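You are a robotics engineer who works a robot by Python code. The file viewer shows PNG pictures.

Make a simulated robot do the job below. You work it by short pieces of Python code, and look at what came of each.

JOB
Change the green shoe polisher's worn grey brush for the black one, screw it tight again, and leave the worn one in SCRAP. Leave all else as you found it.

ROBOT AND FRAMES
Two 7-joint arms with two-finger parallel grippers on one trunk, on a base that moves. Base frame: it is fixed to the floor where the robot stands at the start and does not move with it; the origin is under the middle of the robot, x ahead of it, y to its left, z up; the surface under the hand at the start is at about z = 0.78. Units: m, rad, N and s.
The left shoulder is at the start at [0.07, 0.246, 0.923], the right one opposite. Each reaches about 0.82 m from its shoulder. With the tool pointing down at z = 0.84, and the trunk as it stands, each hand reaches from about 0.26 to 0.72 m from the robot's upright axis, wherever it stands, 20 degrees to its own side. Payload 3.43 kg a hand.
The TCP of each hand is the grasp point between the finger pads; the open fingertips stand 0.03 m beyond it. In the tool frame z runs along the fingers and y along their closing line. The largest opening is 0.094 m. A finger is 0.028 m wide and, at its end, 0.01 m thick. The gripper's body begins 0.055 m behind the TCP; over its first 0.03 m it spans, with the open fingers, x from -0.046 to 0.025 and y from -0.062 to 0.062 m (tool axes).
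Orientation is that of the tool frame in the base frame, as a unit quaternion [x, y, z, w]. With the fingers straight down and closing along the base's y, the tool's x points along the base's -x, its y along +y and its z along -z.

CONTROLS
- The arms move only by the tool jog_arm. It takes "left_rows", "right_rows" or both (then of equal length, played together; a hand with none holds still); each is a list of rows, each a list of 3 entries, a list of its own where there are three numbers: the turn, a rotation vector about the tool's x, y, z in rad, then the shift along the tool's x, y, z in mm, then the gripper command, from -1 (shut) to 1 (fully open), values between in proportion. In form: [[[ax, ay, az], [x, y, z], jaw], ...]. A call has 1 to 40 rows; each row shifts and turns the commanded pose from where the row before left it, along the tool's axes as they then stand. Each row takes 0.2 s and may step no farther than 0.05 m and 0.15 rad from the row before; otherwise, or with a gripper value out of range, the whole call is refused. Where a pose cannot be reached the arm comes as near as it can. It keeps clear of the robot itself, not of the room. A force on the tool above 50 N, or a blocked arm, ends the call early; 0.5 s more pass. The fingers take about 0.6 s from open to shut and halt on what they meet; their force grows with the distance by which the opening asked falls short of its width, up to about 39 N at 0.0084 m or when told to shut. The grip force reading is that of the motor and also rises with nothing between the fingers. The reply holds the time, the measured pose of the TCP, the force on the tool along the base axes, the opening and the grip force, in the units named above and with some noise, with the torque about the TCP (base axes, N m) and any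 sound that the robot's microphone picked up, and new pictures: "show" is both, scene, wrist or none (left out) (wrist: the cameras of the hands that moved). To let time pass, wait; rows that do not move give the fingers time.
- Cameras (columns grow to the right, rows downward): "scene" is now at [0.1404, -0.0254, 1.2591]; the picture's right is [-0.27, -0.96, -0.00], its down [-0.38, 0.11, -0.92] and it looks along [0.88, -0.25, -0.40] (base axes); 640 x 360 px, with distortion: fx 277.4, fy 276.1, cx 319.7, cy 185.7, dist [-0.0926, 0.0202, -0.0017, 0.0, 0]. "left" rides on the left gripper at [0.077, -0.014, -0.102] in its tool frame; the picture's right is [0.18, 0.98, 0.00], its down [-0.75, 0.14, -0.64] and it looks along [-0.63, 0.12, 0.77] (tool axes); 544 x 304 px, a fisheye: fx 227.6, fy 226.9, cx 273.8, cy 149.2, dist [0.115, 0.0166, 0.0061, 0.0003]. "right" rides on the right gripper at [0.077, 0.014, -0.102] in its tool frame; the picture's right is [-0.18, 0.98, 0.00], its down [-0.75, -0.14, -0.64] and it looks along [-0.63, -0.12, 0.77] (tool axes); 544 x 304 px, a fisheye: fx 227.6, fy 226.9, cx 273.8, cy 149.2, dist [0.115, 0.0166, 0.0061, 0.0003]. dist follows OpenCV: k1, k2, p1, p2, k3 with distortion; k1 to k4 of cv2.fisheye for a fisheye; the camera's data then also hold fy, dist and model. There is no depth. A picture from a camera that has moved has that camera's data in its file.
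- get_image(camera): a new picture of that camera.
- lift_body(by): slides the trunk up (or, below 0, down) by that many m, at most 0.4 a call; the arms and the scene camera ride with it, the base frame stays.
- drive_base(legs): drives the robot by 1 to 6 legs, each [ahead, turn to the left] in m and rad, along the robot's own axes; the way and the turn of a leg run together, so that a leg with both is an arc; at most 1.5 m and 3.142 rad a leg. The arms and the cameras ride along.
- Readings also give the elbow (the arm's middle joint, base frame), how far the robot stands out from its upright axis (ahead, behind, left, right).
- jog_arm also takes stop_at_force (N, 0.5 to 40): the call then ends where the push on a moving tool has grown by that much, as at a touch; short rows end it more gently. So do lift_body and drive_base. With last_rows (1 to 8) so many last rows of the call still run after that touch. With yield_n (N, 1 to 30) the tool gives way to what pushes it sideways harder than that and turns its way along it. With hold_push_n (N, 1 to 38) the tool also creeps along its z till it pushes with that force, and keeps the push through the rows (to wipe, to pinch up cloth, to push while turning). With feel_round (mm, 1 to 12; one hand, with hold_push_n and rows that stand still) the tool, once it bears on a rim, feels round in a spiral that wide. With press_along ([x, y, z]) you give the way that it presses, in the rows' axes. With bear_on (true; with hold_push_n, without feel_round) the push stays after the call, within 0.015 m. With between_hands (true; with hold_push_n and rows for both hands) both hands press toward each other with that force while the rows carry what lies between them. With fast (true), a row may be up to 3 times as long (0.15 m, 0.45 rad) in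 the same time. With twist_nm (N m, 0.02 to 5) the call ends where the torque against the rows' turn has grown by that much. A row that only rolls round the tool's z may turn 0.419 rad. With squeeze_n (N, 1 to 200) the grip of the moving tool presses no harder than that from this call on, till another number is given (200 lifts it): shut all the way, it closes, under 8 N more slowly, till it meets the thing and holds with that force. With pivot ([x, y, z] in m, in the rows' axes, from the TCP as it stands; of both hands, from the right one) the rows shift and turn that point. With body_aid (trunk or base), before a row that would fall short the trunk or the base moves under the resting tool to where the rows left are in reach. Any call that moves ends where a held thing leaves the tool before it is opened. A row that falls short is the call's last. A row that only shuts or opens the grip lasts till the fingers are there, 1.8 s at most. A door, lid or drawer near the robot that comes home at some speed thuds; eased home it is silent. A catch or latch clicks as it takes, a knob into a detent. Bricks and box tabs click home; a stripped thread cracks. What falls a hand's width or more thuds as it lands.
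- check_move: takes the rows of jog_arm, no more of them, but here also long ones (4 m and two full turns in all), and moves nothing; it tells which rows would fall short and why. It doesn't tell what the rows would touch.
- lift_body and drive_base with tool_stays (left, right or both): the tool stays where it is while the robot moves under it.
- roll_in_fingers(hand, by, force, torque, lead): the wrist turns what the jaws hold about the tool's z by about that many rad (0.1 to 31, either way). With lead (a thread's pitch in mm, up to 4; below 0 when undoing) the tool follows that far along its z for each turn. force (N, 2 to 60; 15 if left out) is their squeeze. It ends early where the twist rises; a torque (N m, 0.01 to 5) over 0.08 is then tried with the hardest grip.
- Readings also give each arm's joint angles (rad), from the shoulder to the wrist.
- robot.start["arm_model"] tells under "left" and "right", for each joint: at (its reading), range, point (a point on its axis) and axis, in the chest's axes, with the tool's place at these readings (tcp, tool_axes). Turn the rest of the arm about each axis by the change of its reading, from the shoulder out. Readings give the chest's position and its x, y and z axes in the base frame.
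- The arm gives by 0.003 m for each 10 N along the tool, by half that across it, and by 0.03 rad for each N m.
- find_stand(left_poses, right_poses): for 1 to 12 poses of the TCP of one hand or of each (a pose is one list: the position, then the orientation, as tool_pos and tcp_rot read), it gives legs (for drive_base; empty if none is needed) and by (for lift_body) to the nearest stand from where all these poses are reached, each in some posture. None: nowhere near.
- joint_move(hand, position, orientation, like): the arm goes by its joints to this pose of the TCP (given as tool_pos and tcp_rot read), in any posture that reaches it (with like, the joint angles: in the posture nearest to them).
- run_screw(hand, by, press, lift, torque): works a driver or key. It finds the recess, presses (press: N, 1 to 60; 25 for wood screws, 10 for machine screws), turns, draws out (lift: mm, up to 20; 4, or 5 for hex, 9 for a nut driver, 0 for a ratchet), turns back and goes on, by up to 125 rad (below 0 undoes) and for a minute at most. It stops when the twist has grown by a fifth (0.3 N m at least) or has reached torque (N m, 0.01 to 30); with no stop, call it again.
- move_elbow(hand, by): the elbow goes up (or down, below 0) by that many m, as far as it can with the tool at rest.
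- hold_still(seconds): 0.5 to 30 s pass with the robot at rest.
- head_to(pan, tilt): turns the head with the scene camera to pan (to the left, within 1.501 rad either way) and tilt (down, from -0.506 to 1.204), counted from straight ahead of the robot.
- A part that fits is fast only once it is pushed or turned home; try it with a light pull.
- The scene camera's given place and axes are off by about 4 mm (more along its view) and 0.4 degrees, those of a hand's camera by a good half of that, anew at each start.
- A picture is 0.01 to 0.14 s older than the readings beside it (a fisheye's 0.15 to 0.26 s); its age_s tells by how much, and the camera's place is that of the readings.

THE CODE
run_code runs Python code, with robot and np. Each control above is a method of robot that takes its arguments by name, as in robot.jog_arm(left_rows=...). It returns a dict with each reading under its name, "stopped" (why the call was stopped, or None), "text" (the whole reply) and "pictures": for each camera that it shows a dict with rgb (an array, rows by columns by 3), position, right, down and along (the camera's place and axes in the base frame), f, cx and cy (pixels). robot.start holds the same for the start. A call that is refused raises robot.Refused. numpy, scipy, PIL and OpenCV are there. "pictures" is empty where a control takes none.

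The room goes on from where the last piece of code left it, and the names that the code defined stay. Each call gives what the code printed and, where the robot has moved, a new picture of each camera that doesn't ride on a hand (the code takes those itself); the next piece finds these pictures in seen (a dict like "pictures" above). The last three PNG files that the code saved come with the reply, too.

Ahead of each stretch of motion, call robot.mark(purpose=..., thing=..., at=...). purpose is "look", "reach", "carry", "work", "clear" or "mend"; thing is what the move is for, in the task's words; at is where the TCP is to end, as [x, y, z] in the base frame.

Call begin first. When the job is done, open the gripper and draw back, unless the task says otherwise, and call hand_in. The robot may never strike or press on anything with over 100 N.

Request:
begin()

```text
The code runs in /workdir/runs/start0.
t: 0.0
left_tool_pos: [0.4857, 0.0487, 1.1281]
left_tcp_rot: [0.0, 1.0, 0.0, 0.0]
left_ft_force: [-0.3, -0.4, 0.4]
left_wrist_torque: [-0.01, 0.02, 0.0]
left_gripper_width: 0.094
left_grip_force: 0.1
left_joint angles: [2.667, -0.143, 0.56, 0.703, 0.885, -2.56, 1.538]
left_elbow: [0.2222, 0.1872, 1.1646]
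right_tool_pos: [0.3592, -0.2267, 1.1543]
right_tcp_rot: [0.0, 1.0, 0.002, 0.002]
right_ft_force: [0.1, 0.9, -0.7]
right_wrist_torque: [-0.03, -0.01, 0.01]
right_gripper_width: 0.0941
right_grip_force: 0.1
right_joint angles: [2.96, 0.63, 0.949, 1.433, 0.716, -2.861, 1.997]
right_elbow: [0.134, -0.3988, 1.1674]
trunk travel left (down, up): [-0.503, 0.337]
robot x, y, heading: [-0.0008, 0.0022, 0.0]
stands out: [0.534, 0.272, 0.309, 0.477]
chest position: [0.0006, -0.0003, 0.9229]
chest axes: [[1.0, 0.0, -0.0001], [0.0, 1.0, 0.0001], [0.0001, -0.0001, 1.0]]
head pan, tilt: [-0.272, 0.408]
at 0 s; pictures: scene
```

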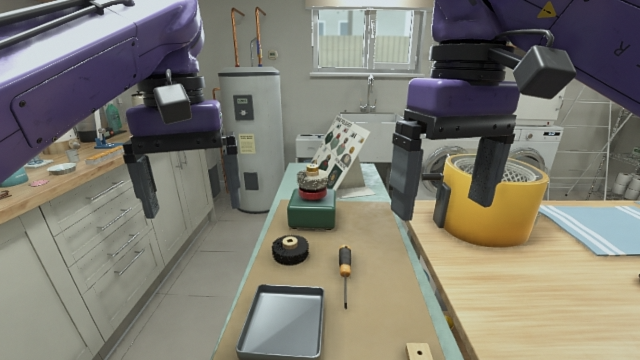

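```python
from PIL import Image
import cv2
print(robot.start.keys())
def save(p,name,scale=2,crop=None):
    im=Image.fromarray(np.asarray(p['rgb']).astype(np.uint8))
    if crop: im=im.crop(crop)
    im=im.resize((int(im.width*scale),int(im.height*scale)),Image.LANCZOS)
    im.save(name)
P0={}
for c in ['scene','left','right']:
    r=robot.get_image(camera=c)
    P0[c]=r['pictures'][c]
    print({k:v for k,v in P0[c].items() if k!='rgb'})
    save(P0[c],c+'.png',2)
print(robot.start['arm_model'])
```

```text
dict_keys(['stopped', 'text', 't', 'left_tool_pos', 'left_tcp_rot', 'left_ft_force', 'left_wrist_torque', 'left_gripper_width', 'left_grip_force', 'left_joint angles', 'left_elbow', 'right_tool_pos', 'right_tcp_rot', 'right_ft_force', 'right_wrist_torque', 'right_gripper_width', 'right_grip_force', 'right_joint angles', 'right_elbow', 'trunk travel left (down, up)', 'robot x, y, heading', 'stands out', 'chest position', 'chest axes', 'head pan, tilt', 'pictures', 'arm_model'])
{'position': array([ 0.1404, -0.0254,  1.2591]), 'right': array([-2.694e-01, -9.630e-01, -1.000e-04]), 'down': array([-0.3829,  0.1072, -0.9175]), 'along': array([ 0.8836, -0.2472, -0.3976]), 'f': 277.4, 'cx': 319.7, 'cy': 185.7, 'fy': 276.1, 'dist': array([-0.0926,  0.0202, -0.0017,  0.    ,  0.    ]), 'model': 'radial', 'age_s': 0.032}
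{'position': array([0.411, 0.034, 1.23 ]), 'right': array([-0.1839,  0.9829, -0.001 ]), 'down': array([0.7533, 0.1416, 0.6423]), 'along': array([ 0.6314,  0.1174, -0.7664]), 'f': 227.6, 'cx': 273.8, 'cy': 149.2, 'fy': 226.9, 'dist': array([0.115 , 0.0166, 0.0061, 0.0003]), 'model': 'fisheye', 'age_s': 0.219}
{'position': array([ 0.2831, -0.2118,  1.2552]), 'right': array([0.183 , 0.9832, 0.0018]), 'down': array([ 0.7534, -0.1414,  0.6422]), 'along': array([ 0.6316, -0.1161, -0.7666]), 'f': 227.6, 'cx': 273.8, 'cy': 149.2, 'fy': 226.9, 'dist': array([0.115 , 0.0166, 0.0061, 0.0003]), 'model': 'fisheye', 'age_s': 0.187}
{'left': {'at': [2.66616, -0.14382, 0.5599, 0.70284, 0.88541, -2.56057, 1.53816], 'range': [[-1.15192, 2.96706], [-0.40143, 2.56563], [-2.56563, 2.56563], [0.03491, 2.51327], [-2.86234, 2.86234], [-2.86234, 2.86234], [-3.00197, 3.00197]], 'point': [[0.0699, 0.1772, 0.0001], [0.0699, 0.2464, 0.0], [0.1092, 0.2339, 0.0765], [0.2223, 0.1893, 0.2413], [0.3015, 0.1504, 0.3089], [0.4857, 0.0483, 0.3946], [0.4857, 0.0483, 0.3396]], 'axis': [[0.0, -1.0, 0.0001], [-0.8891, 0.0001, 0.4577], [-0.4529, 0.1432, -0.88], [0.5278, 0.8385, -0.1352], [-0.81, 0.4491, -0.3771], [-0.8657, -0.0281, 0.4998], [-0.0005, 0.0001, 1.0]], 'slides': [False, False, False, False, False, False, False], 'tcp': [0.4858, 0.0483, 0.2046], 'tool_axes': [[-1.0, 0.0001, -0.0005], [0.0001, 1.0, -0.0001], [0.0005, -0.0001, -1.0]]}, 'right': {'at': [2.96008, 0.62971, 0.94981, 1.43222, 0.71506, -2.86007, 1.99718], 'range': [[-1.15192, 2.96706], [-0.40143, 2.56563], [-2.56563, 2.56563], [0.03491, 2.51327], [-2.86234, 2.86234], [-2.86234, 2.86234], [-3.00197, 3.00197]], 'point': [[0.0699, -0.177, 0.0001], [0.0699, -0.2462, 0.0001], [0.0826, -0.2973, 0.0692], [0.1316, -0.3972, 0.2411], [0.2052, -0.3562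, 0.3136], [0.3582, -0.2266, 0.421], [0.3582, -0.2265, 0.366]], 'axis': [[0.0, -1.0, 0.0001], [0.9836, 0.0, -0.1804], [0.1458, -0.5888, 0.795], [-0.7381, 0.4703, 0.4837], [0.6725, 0.5697, 0.4724], [0.7887, 0.3601, -0.4983], [0.0012, 0.0024, -1.0]], 'slides': [False, False, False, False, False, False, False], 'tcp': [0.3584, -0.2261, 0.231], 'tool_axes': [[-1.0, -0.0008, -0.0012], [-0.0008, 1.0, 0.0024], [0.0012, 0.0024, -1.0]]}}
at 0 s; pictures: scene.png, left.png, right.png
```

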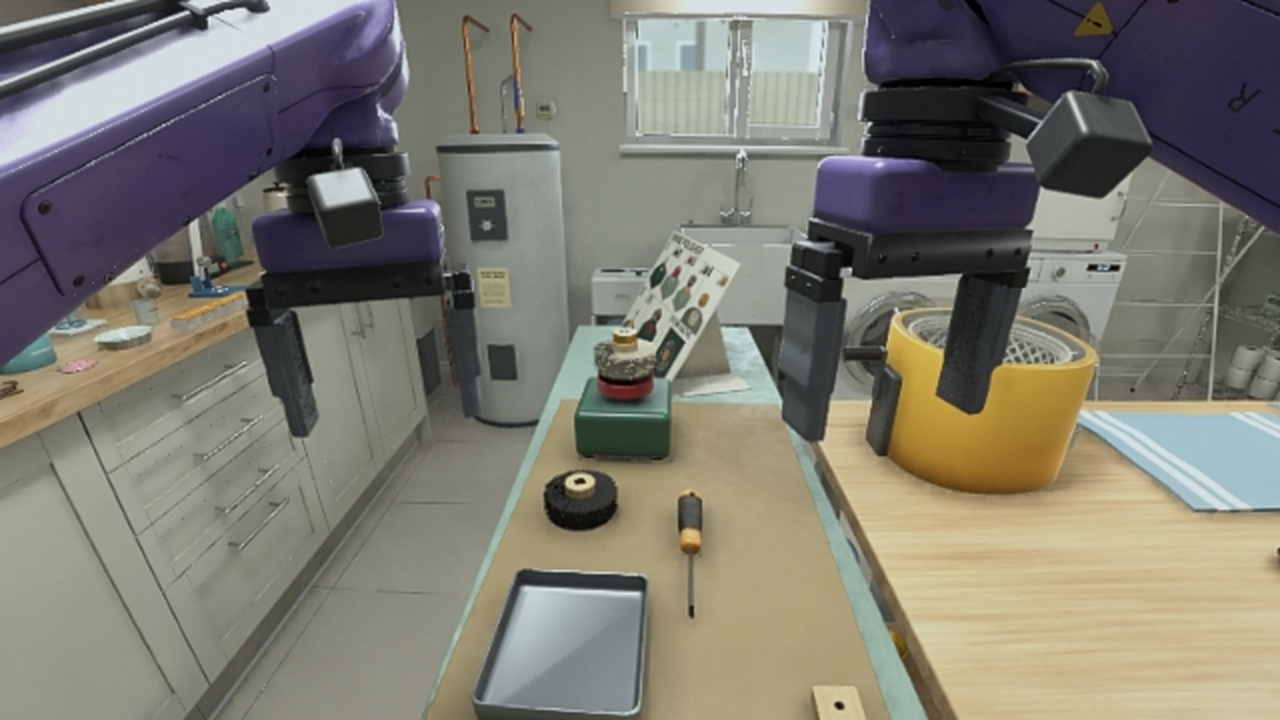

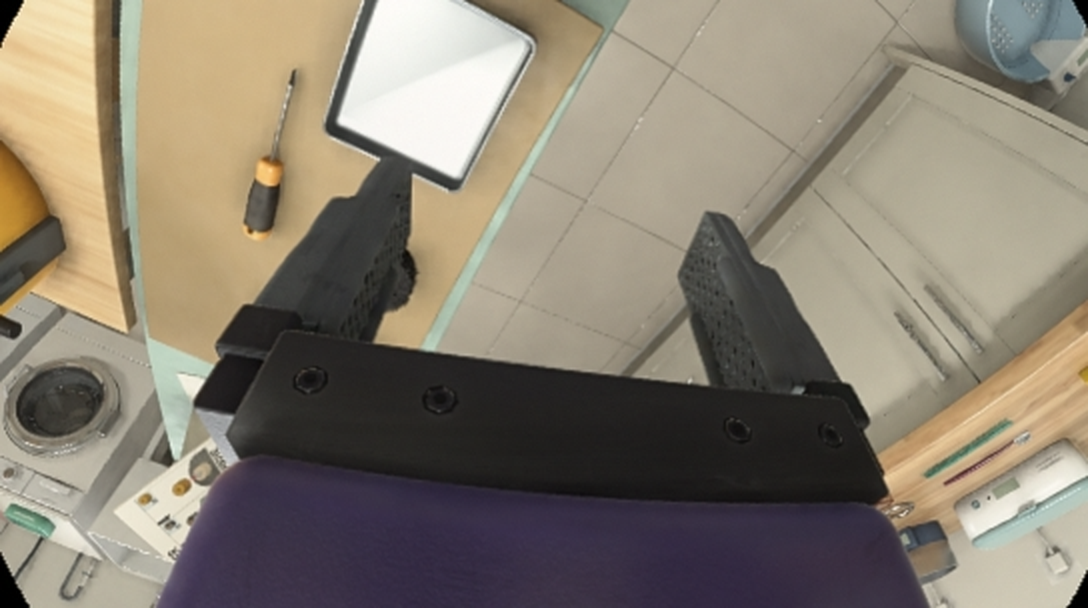

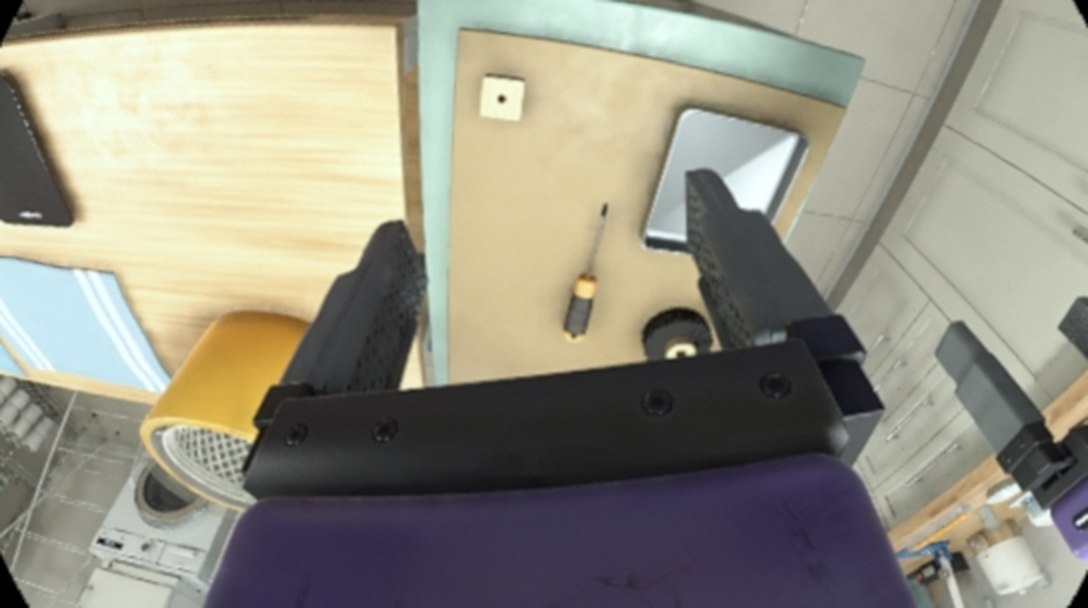

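```python
ims=[robot.get_image(camera='scene')['pictures']['scene'] for i in range(8)]
avg=dict(ims[0]); avg['rgb']=np.mean([i['rgb'].astype(float) for i in ims],0)
S0=avg
save(avg,'a.png',8,(270,105,400,240))
save(avg,'b.png',6,(230,220,440,360))
```

```text
at 0 s; pictures: a.png, b.png
```

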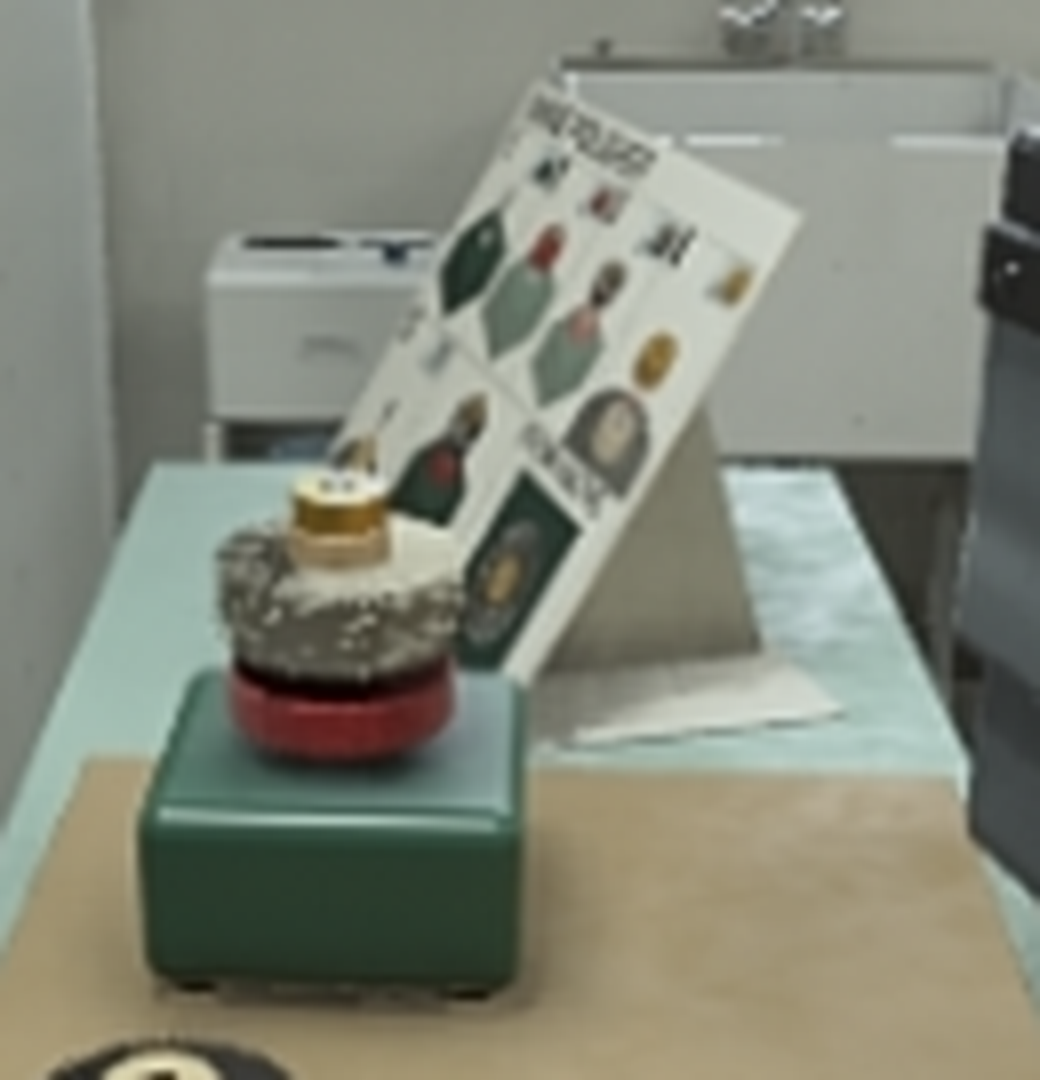

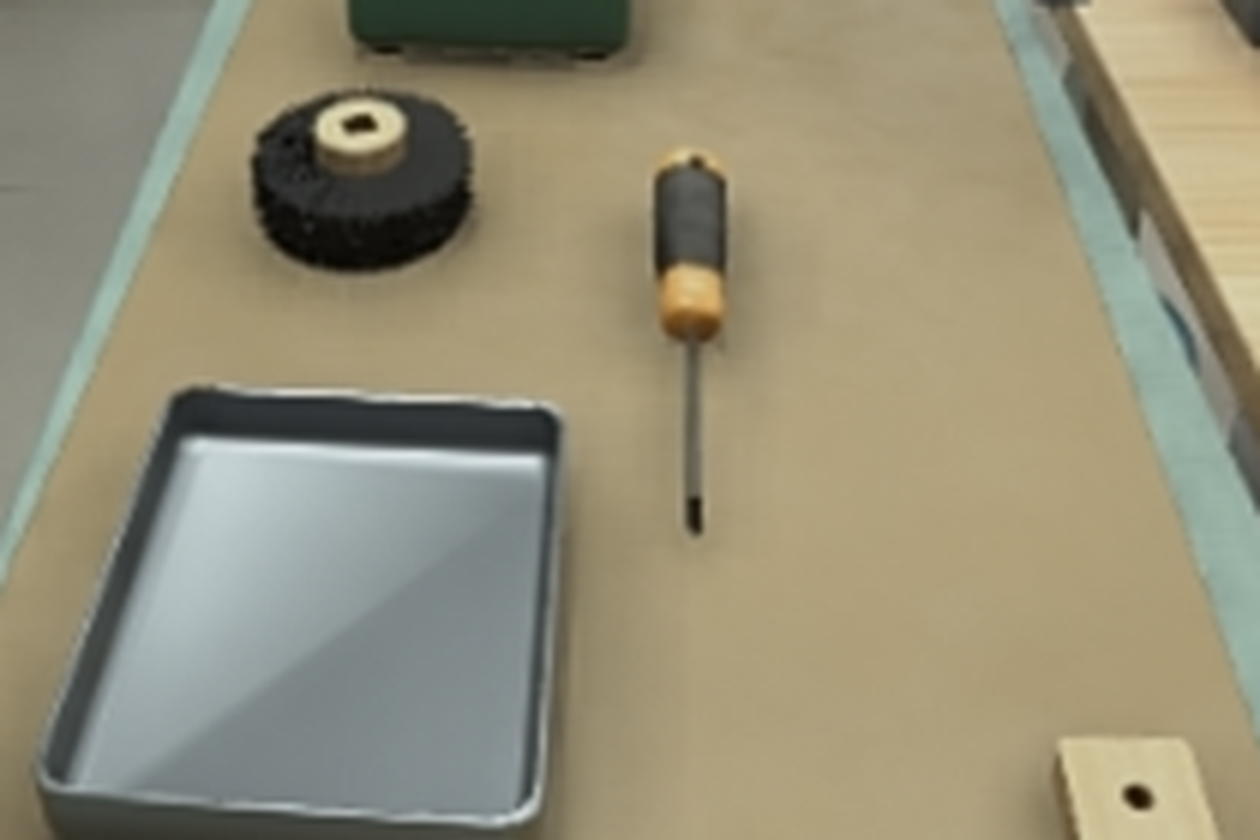

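```python
from scipy.spatial.transform import Rotation as Rot
np.set_printoptions(precision=4,suppress=True)
def Kof(p): return np.array([[p['f'],0,p['cx']],[0,p.get('fy',p['f']),p['cy']],[0,0,1.]])
def Rof(p):
    R=np.stack([p['right'],p['down'],p['along']],1).astype(float)
    u,s,vt=np.linalg.svd(R); return u@vt
def ray(p,u,v):
    pt=np.array([[[u,v]]],float)
    if p['model']=='fisheye':
        x=(u-p['cx'])/p['f']; y=(v-p['cy'])/p['fy']; td=np.hypot(x,y); k=p['dist']; t=td
        for _ in range(30):
            f=t*(1+k[0]*t**2+k[1]*t**4+k[2]*t**6+k[3]*t**8)-td
            t-=f/(1+3*k[0]*t**2+5*k[1]*t**4+7*k[2]*t**6+9*k[3]*t**8)
        d=np.array([np.sin(t)*x/max(td,1e-9),np.sin(t)*y/max(td,1e-9),np.cos(t)])
    else:
        n=cv2.undistortPointsIter(pt,Kof(p),np.array(p['dist'],float),None,None,(3,100,1e-10))[0,0]
        d=np.array([n[0],n[1],1.])
    d=Rof(p)@d
    return np.array(p['position'],float),d/np.linalg.norm(d)
def onz(p,u,v,z):
    o,d=ray(p,u,v); return o+d*(z-o[2])/d[2]
def proj(p,X):
    X=np.atleast_2d(np.array(X,float)); c=(X-p['position'])@Rof(p)
    if p['model']=='fisheye':
        r=np.hypot(c[:,0],c[:,1]); t=np.arctan2(r,c[:,2]);k=p['dist']
        td=t*(1+k[0]*t**2+k[1]*t**4+k[2]*t**6+k[3]*t**8)
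        return np.stack([p['cx']+p['f']*td*c[:,0]/np.maximum(r,1e-12),p['cy']+p['fy']*td*c[:,1]/np.maximum(r,1e-12)],1)
    return cv2.projectPoints(c,np.zeros(3),np.zeros(3),Kof(p),np.array(p['dist'],float))[0][:,0]
def tri(obs):
    A=np.zeros((3,3));b=np.zeros(3)
    for p,u,v in obs:
        o,d=ray(p,u,v);M=np.eye(3)-np.outer(d,d);A+=M;b+=M@o
    X=np.linalg.solve(A,b)
    return X,[np.round(proj(p,X)[0]-[u,v],1) for p,u,v in obs]
L0,R0=P0['left'],P0['right']
print('driver tip',tri([(S0,230+695/6-.5,220+533/6-.5),(L0,294/2,69/2),(R0,605/2,204/2)]))
print('block hole',tri([(S0,230+1137/6-.5,220+796/6-.5),(R0,501/2,99/2)]))
print('black top',tri([(S0,230+360/6-.5,220+124/6-.5),(R0,682/2,354/2)]))
print('tray corner',tri([(S0,230+560/6-.5,220+405/6-.5),(R0,642/2,246/2),(L0,325/2,131/2)]))
for n,(u,v) in dict(polL=(288,228),polR=(335,229),matFL=(280,200),matFR=(390,202),tabFL=(289,163),tabFR=(374,163),tabNL=(211,359),tabNR=(463,359),brush=(290,255),cardfoot=(375,194)).items():
    print(n,onz(S0,u,v,0.78))
for n,(u,v) in dict(tabNL=(864/2,58/2),matNL=(845/2,106/2),matNR=(459/2,28/2),woodNL=(396/2,25/2)).items():
    print(n,onz(R0,u,v,0.78))
for n,(u,v) in dict(cab1=(215,222),cab2=(105,359),boiler=(250,213)).items():
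    print(n,onz(S0,u,v,0.0))
```

```text
driver tip (array([ 0.5335, -0.1915,  0.794 ]), [array([ 0. , -0.8]), array([0. , 0.8]), array([-0.1, -1.3])])
block hole (array([ 0.3966, -0.2801,  0.7969]), [array([-0.7, -0.4]), array([-0.5, -0.5])])
black top (array([ 0.7595, -0.1132,  0.8337]), [array([-0.6, -0.9]), array([-0.5, -0.9])])
tray corner (array([ 0.5864, -0.1559,  0.8131]), [array([-0.6, -0.1]), array([-0.2, -0.9]), array([-0.7,  0.7])])
polL [ 0.9012 -0.1323  0.78  ]
polR [ 0.855  -0.2761  0.78  ]
matFL [ 1.1113 -0.1367  0.78  ]
matFR [ 0.9795 -0.5407  0.78  ]
tabFL [ 1.546  -0.2474  0.78  ]
tabFR [ 1.4234 -0.6879  0.78  ]
tabNL [0.4935 0.0802 0.78  ]
tabNR [ 0.3673 -0.3591  0.78  ]
brush [ 0.761  -0.1137  0.78  ]
cardfoot [ 1.0618 -0.5172  0.78  ]
tabNL [0.4077 0.1083 0.78  ]
matNL [0.4603 0.0927 0.78  ]
matNR [ 0.3241 -0.3053  0.78  ]
woodNL [ 0.3063 -0.3648  0.78  ]
cab1 [2.4044 0.3043 0.    ]
cab2 [1.179  0.7583 0.    ]
boiler [ 2.4924 -0.0069  0.    ]
at 0 s; pictures: none, as the robot has not moved
```

```python
def snap(c='scene',n=4):
    ims=[robot.get_image(camera=c)['pictures'][c] for i in range(n)]
    a=dict(ims[-1]); a['rgb']=np.mean([i['rgb'].astype(float) for i in ims],0)
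    for k in ['position','right','down','along']: a[k]=np.mean([i[k] for i in ims],0)
    return a
print(robot.find_stand(right_poses=[[0.93,-0.22,0.96,0,1,0,0],[0.76,-0.11,0.83,0,1,0,0]])['text'])
print(robot.find_stand(left_poses=[[0.93,-0.22,0.96,0,1,0,0],[0.76,-0.11,0.83,0,1,0,0]])['text'])
robot.mark(purpose='look',thing='the aisle beside the shoe polisher',at=list(robot.start['right_tool_pos']))
r=robot.head_to(pan=0.75,tilt=0.9)
S1=snap(); save(S1,'a.png',2)
print({k:v for k,v in S1.items() if k!='rgb'})
```

```text
legs: [[0.0, 0.559], [0.7075, 0.0], [0.0, -0.559]]
by: 0.0
legs: [[0.0, 0.38], [0.8078, 0.0], [0.0, -1.951]]
by: 0.0
{'position': array([0.1059, 0.052 , 1.2165]), 'right': array([ 0.683 , -0.7304, -0.0002]), 'down': array([-0.5724, -0.5352, -0.6212]), 'along': array([ 0.4537,  0.4244, -0.7836]), 'f': 277.4, 'cx': 319.7, 'cy': 185.7, 'fy': 276.1, 'dist': array([-0.0926,  0.0202, -0.0017,  0.    ,  0.    ]), 'model': 'radial', 'age_s': 0.041}
at 2 s; pictures: scene, a.png
```

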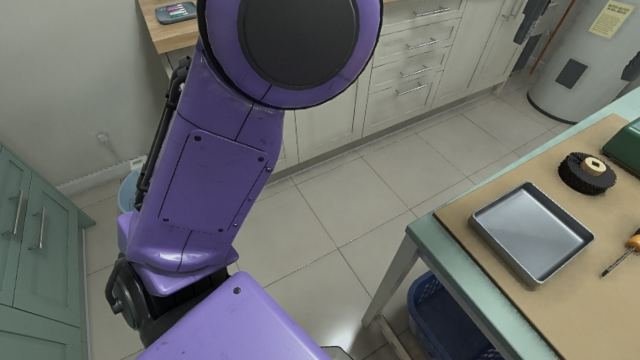

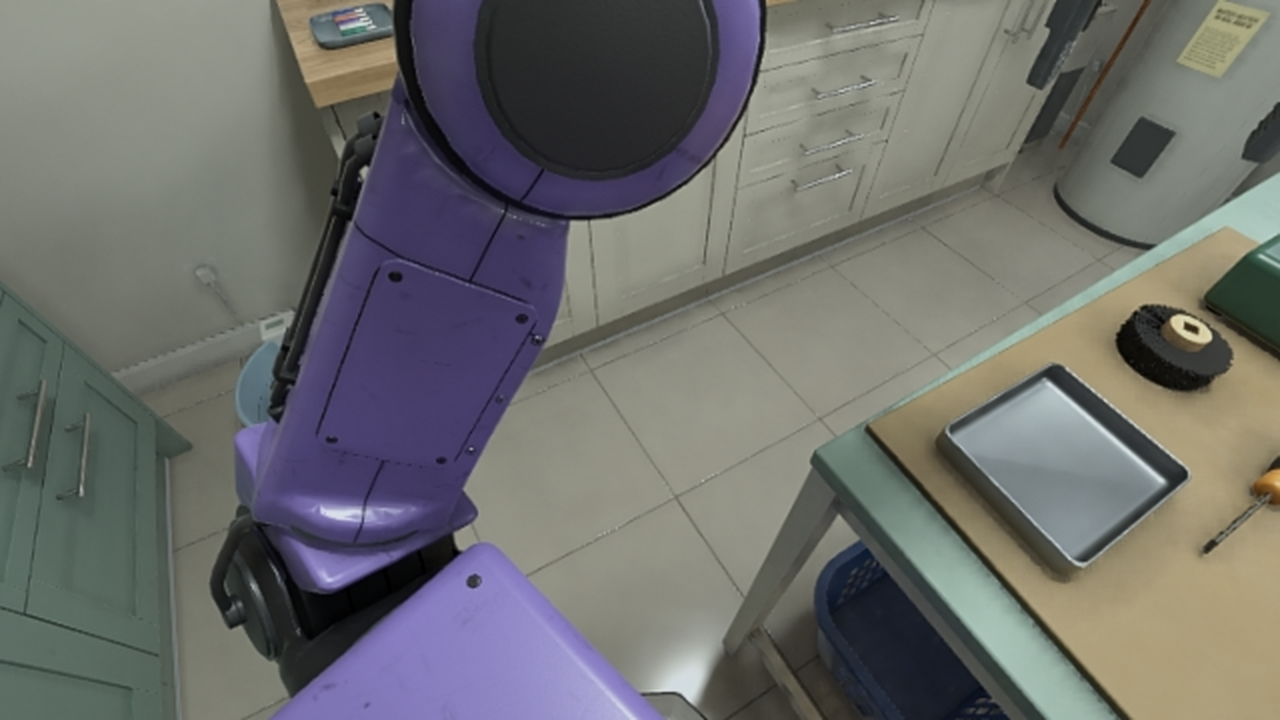

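```python
TH=-0.30
U=np.array([np.cos(TH),np.sin(TH),0]);V=np.array([-np.sin(TH),np.cos(TH),0]);Z=np.array([0,0,1.])
def uv(X): return np.array([X@U,X@V,X[2]])
def W(u,v,z): return U*u+V*v+Z*z
for n,(u,v,z) in dict(kick1=(535,375,0),kick2=(710,298,0),kick3=(985,187,0),leg=(730,652,0),tabc=(812,455,.78),tabe=(1279,172,.78),tabn=(1080,719,.78),gc1=(170,460,0),gc2=(175,719,0),gc3=(191,447,0),
   counter=(317,107,0.87),counter2=(392,88,0.87),door1=(597,326,0.1),door2=(1014,160,0.1),tile1=(677,496,0),tile2=(935,354,0),tile3=(592,369,0),boiler=(1055,195,0)).items():
    print(n,uv(onz(S1,u/2,v/2,z)))
print('black top',tri([(S0,230+360/6-.5,220+124/6-.5),(R0,682/2,354/2),(S1,1190/2,328/2)]))
print('handle',[ (uv(x[0]),x[1]) for x in [tri([(S0,230/2,547/2),(S1,794/2,190/2)]),tri([(S0,177/2,399/2),(S1,829/2,31/2)])]])
for n,(u,v,z) in dict(polL=(288,228,.785),polR=(335,229,.785),brush=(290,240,.833),nut=(312,166,.94),cardfoot=(375,194,.78),counterEdge=(0,211,.9),counterEdge2=(124,156,.9),tip=(345,308,.79),butt=(345,246,.795)).items():
    print(n,uv(onz(S0,u,v,z)))
```

```text
kick1 [0.3043 1.0519 0.    ]
kick2 [0.9025 1.0649 0.    ]
kick3 [2.2481 1.053  0.    ]
leg [0.3606 0.1909 0.    ]
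tabc [0.3449 0.2196 0.78  ]
tabe [1.3665 0.2233 0.78  ]
tabn [ 0.3715 -0.0491  0.78  ]
gc1 [-0.6579  1.2692  0.    ]
gc2 [-0.6756  0.6051  0.    ]
gc3 [-0.6027  1.2848  0.    ]
counter [0.0659 0.9506 0.87  ]
counter2 [0.1718 0.9489 0.87  ]
door1 [0.5027 1.0465 0.1   ]
door2 [2.3504 1.0439 0.1   ]
tile1 [0.4527 0.543  0.    ]
tile2 [1.3523 0.5426 0.    ]
tile3 [0.4526 0.9921 0.    ]
boiler [2.4767 0.8759 0.    ]
black top (array([ 0.7571, -0.114 ,  0.8341]), [array([-0.1, -0.6]), array([-0.8, -1.3]), array([-0.1, -1.3])])
handle [(array([0.9893, 0.9108, 0.4622]), [array([1. , 1.5]), array([ 0. , -1.6])]), (array([1.0779, 0.9961, 0.7774]), [array([0.2, 0.2]), array([-0. , -0.2])])]
polL [0.8921 0.1387 0.785 ]
polR [ 0.8905 -0.0108  0.785 ]
brush [0.7565 0.1132 0.833 ]
nut [1.0493 0.0686 0.94  ]
cardfoot [ 1.1672 -0.1803  0.78  ]
counterEdge [0.7534 0.9638 0.9   ]
counterEdge2 [1.2872 0.9476 0.9   ]
tip [ 0.5686 -0.0249  0.79  ]
butt [ 0.7862 -0.0363  0.795 ]
at 2 s; pictures: none, as the robot has not moved
```

```python
def brief(r):
    print('stopped:',r['stopped'])
    print(r['text'])
robot.mark(purpose='reach',thing='the green shoe polisher',at=[float(x) for x in W(0.62,0.22,1.154)])
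r=robot.drive_base(legs=[[0,1.32],[0.275,0],[0.3*1.62,-1.62]])
brief(r)
x,y,h=r['robot x, y, heading'];print(uv(np.array([x,y,0])),h-TH)
```

```text
stopped: None
t: 11.2
left_tool_pos: [0.9322, 0.3732, 1.1276]
left_tcp_rot: [0.155, 0.988, 0.0, 0.001]
left_ft_force: [-0.5, 0.0, 0.1]
left_wrist_torque: [-0.01, -0.06, 0.03]
left_gripper_width: 0.094
left_grip_force: 0.0
left_joint angles: [2.665, -0.145, 0.559, 0.7, 0.888, -2.564, 1.539]
left_elbow: [0.7267, 0.5903, 1.1644]
right_tool_pos: [0.7266, 0.1518, 1.1534]
right_tcp_rot: [0.154, 0.988, 0.002, 0.0]
right_ft_force: [-0.4, 0.6, -0.8]
right_wrist_torque: [-0.03, -0.01, -0.04]
right_gripper_width: 0.0941
right_grip_force: 0.1
right_joint angles: [2.964, 0.628, 0.944, 1.431, 0.714, -2.857, 1.991]
right_elbow: [0.4573, 0.0586, 1.1667]
trunk travel left (down, up): [-0.503, 0.337]
robot x, y, heading: [0.452, 0.4745, -0.308]
stands out: [0.535, 0.272, 0.309, 0.477]
chest position: [0.454, 0.4768, 0.9232]
chest axes: [[0.9524, -0.3049, -0.0003], [0.3049, 0.9524, 0.0003], [0.0002, -0.0004, 1.0]]
head pan, tilt: [0.752, 0.901]
cut short: leg 3
[0.2916 0.5869 0.    ] -0.008000000000000007
at 11 s; pictures: scene
```

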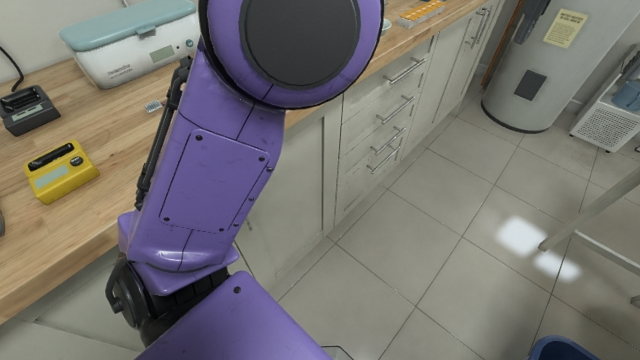

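```python
S2=snap(); save(S2,'a.png',2)
for z in [.87,.9,.92]:
    print(z,[uv(onz(S2,u,v,z)) for u,v in [(0,298),(115,228),(380,55),(480,0)]],uv(onz(S0,0,211,z)),uv(onz(S1,308/2,82/2,z)))
for n,(u,v,z) in dict(door=(333,232,.1),kick=(335,243,0),kick2=(280,278,0),leg=(542,249,0),tile=(462,237,0),basket=(530,352,.25)).items():
    print(n,uv(onz(S2,u,v,z)))
print(uv(tri([(S2,386,79),(S1,829/2,31/2),(S0,177/2,399/2)])[0]))
robot.mark(purpose='look',thing='the shoe polisher and its card',at=list(r['right_tool_pos']))
r=robot.head_to(pan=-0.55,tilt=0.55)
S3=snap(n=6); save(S3,'b.png',2)
```

```text
0.87 [array([0.1797, 1.0061, 0.87  ]), array([0.3358, 0.996 , 0.87  ]), array([1.0358, 1.008 , 0.87  ]), array([1.719 , 0.9934, 0.87  ])] [0.8045 1.0429 0.87  ] [0.066  1.0473 0.87  ]
0.9 [array([0.1987, 0.9744, 0.9   ]), array([0.3413, 0.9652, 0.9   ]), array([0.9807, 0.9762, 0.9   ]), array([1.6047, 0.9628, 0.9   ])] [0.7534 0.9638 0.9   ] [0.0677 0.9636 0.9   ]
0.92 [array([0.2114, 0.9533, 0.92  ]), array([0.3449, 0.9447, 0.92  ]), array([0.9439, 0.955 , 0.92  ]), array([1.5285, 0.9425, 0.92  ])] [0.7193 0.9111 0.92  ] [0.0688 0.9078 0.92  ]
door [0.893 1.012 0.1  ]
kick [0.898  0.9985 0.    ]
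kick2 [0.5994 1.0657 0.    ]
leg [1.5585 0.2    0.    ]
tile [1.3469 0.5458 0.    ]
basket [0.9141 0.2067 0.25  ]
[1.092  1.0086 0.7724]
at 13 s; pictures: scene, a.png, b.png
```

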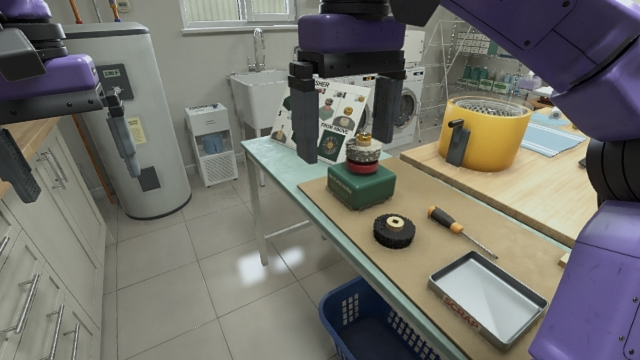

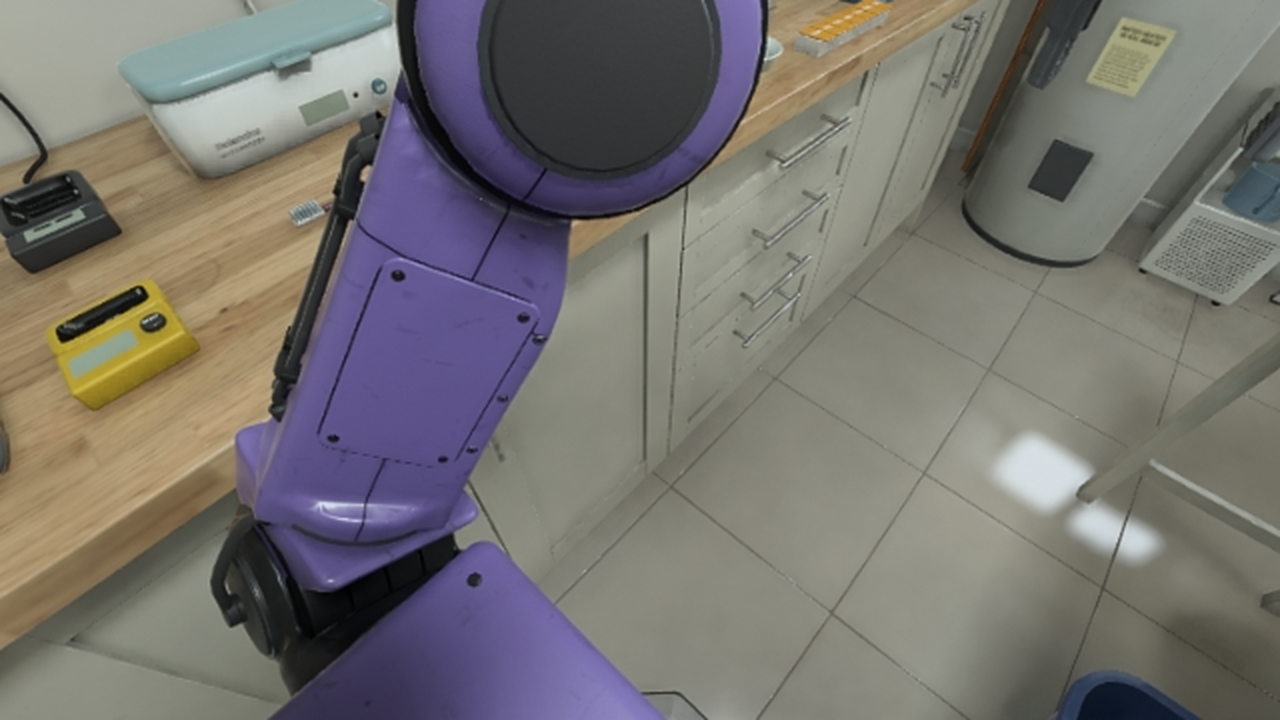

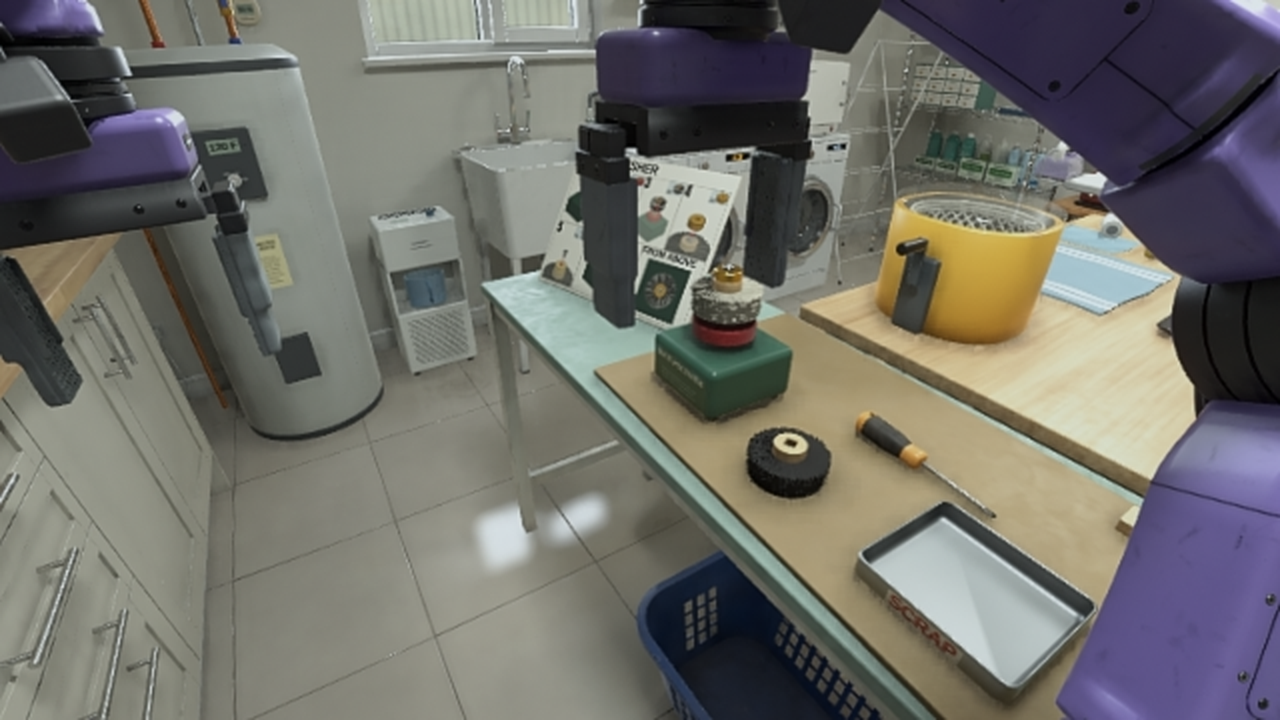

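```python
save(S3,'a.png',8,(300,90,430,255))
def T(name,obs):
    X,e=tri(obs); print(name,uv(X),e); return X
T('nut top',[(S0,270+338/8-.5,105+487/8-.5),(S3,728/2-.5,270/2-.5)])
T('black top',[(S0,230+360/6-.5,220+124/6-.5),(S3,790/2-.5,442/2-.5)])
T('tip',[(S0,230+695/6-.5,220+533/6-.5),(S3,996/2-.5,516/2-.5)])
T('basket',[(S2,1078/2,682/2),(S3,645/2,600/2)])
T('card top R',[(S0,270+803/8-.5,105+215/8-.5),(S3,741/2,177/2)])
for z in [.2,.25,.3]:
    print([uv(onz(S3,u/2,v/2,z)) for u,v in [(638,625),(690,719)]],[uv(onz(S1,u/2,v/2,z)) for u,v in [(822,572),(860,542)]],uv(onz(S2,1058/2,719/2,z)))
R1=snap('right'); save(R1,'b.png',2)
```

```text
nut top [0.9572 0.0643 0.9739] [array([-0. ,  0.2]), array([-0. , -0.2])]
black top [0.7619 0.1152 0.8295] [array([ 0.1, -0.2]), array([0. , 0.3])]
tip [ 0.5661 -0.0254  0.7922] [array([ 0. , -0.1]), array([0. , 0.1])]
basket [ 1.1833  0.0354 -0.0734] [array([ 4. , -3.7]), array([1.4, 4.3])]
card top R [ 1.1727 -0.1422  1.0351] [array([-0. ,  0.3]), array([ 0. , -0.4])]
[array([1.0025, 0.179 , 0.2   ]), array([0.7871, 0.2024, 0.2   ])] [array([0.5423, 0.2002, 0.2   ]), array([0.6441, 0.207 , 0.2   ])] [0.9159 0.1791 0.2   ]
[array([0.9746, 0.1963, 0.25  ]), array([0.7695, 0.2186, 0.25  ])] [array([0.5199, 0.1943, 0.25  ]), array([0.6166, 0.2008, 0.25  ])] [0.8905 0.2018 0.25  ]
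[array([0.9468, 0.2136, 0.3   ]), array([0.752 , 0.2348, 0.3   ])] [array([0.4974, 0.1884, 0.3   ]), array([0.5892, 0.1946, 0.3   ])] [0.865  0.2245 0.3   ]
at 13 s; pictures: a.png, b.png
```

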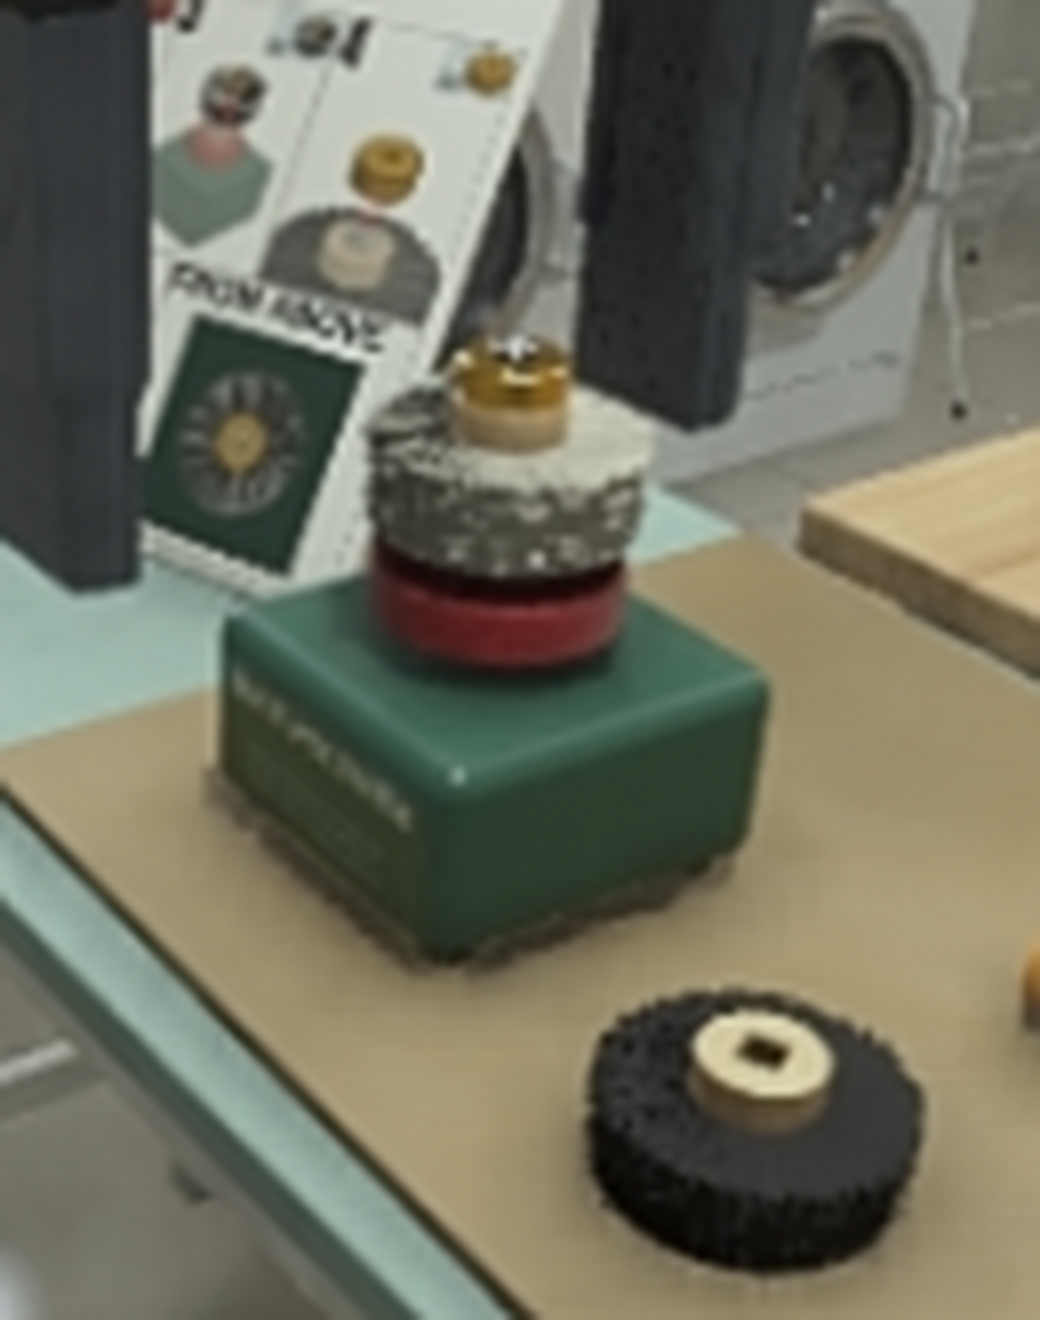

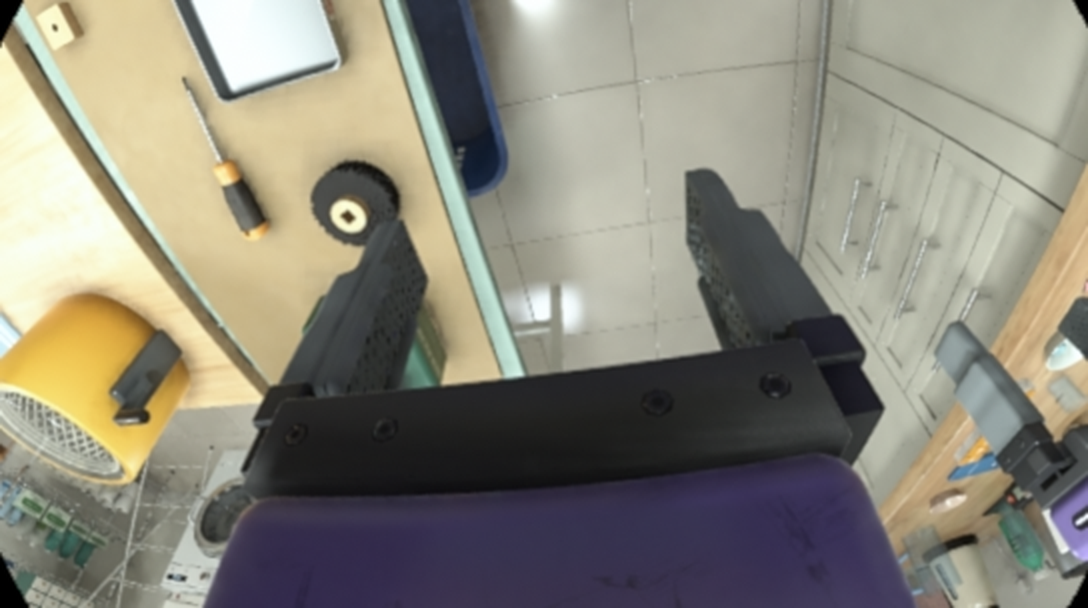

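```python
for z in [.2,.3,.4]:
    print([onz(S1,u/2,v/2,z) for u,v in [(640,692),(680,693),(705,719)]])
robot.mark(purpose='reach',thing='the green shoe polisher',at=[float(x) for x in W(0.62,0.236,1.154)])
r=robot.drive_base(legs=[[0.56,0.05],[0,-1.5708+0.008-0.05]])
brief(r)
x,y,h=r['robot x, y, heading'];print(uv(np.array([x,y,0])),h-TH)
```

```text
[array([0.2029, 0.1416, 0.2   ]), array([0.2464, 0.0926, 0.2   ]), array([0.2443, 0.0378, 0.2   ])]
[array([0.1934, 0.1328, 0.3   ]), array([0.2325, 0.0886, 0.3   ]), array([0.2307, 0.0392, 0.3   ])]
[array([0.1838, 0.124 , 0.4   ]), array([0.2187, 0.0846, 0.4   ]), array([0.217 , 0.0406, 0.4   ])]
stopped: None
t: 20.4
left_tool_pos: [0.8927, -0.1593, 1.1276]
left_tcp_rot: [0.807, 0.59, 0.0, 0.0]
left_ft_force: [0.3, -0.6, 0.3]
left_wrist_torque: [0.0, -0.04, 0.0]
left_gripper_width: 0.094
left_grip_force: 0.0
left_joint angles: [2.665, -0.145, 0.559, 0.7, 0.888, -2.564, 1.539]
left_elbow: [1.1059, 0.0504, 1.1663]
right_tool_pos: [0.6692, 0.0447, 1.1528]
right_tcp_rot: [0.806, 0.592, 0.001, 0.002]
right_ft_force: [-0.2, -0.3, 1.3]
right_wrist_torque: [0.02, -0.02, 0.04]
right_gripper_width: 0.0941
right_grip_force: 0.0
right_joint angles: [2.964, 0.627, 0.944, 1.433, 0.712, -2.854, 1.99]
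right_elbow: [0.5769, 0.3153, 1.1632]
trunk travel left (down, up): [-0.503, 0.337]
robot x, y, heading: [0.9918, 0.3162, -1.877]
stands out: [0.535, 0.272, 0.309, 0.477]
chest position: [0.9924, 0.3199, 0.9228]
chest axes: [[-0.3004, -0.9538, -0.0001], [0.9538, -0.3004, 0.0], [0.0, -0.0001, 1.0]]
head pan, tilt: [-0.55, 0.552]
[0.8541 0.5952 0.    ] -1.577
at 20 s; pictures: scene
```

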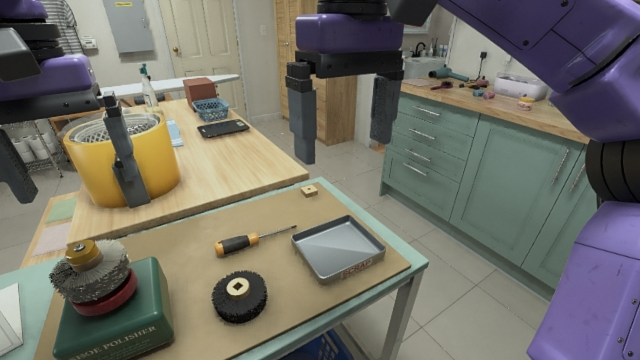

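```python
S4=snap(n=8); L1=snap('left',6); R2=snap('right',6)
save(L1,'c.png',2.5)
robot.mark(purpose='look',thing='the shoe polisher and its card',at=list(r['right_tool_pos']))
r=robot.head_to(pan=0.12,tilt=0.72)
S5=snap(n=8); save(S5,'a.png',2.5)
save(R2,'b.png',2.5)
```

```text
at 22 s; pictures: scene, c.png, a.png, b.png
```

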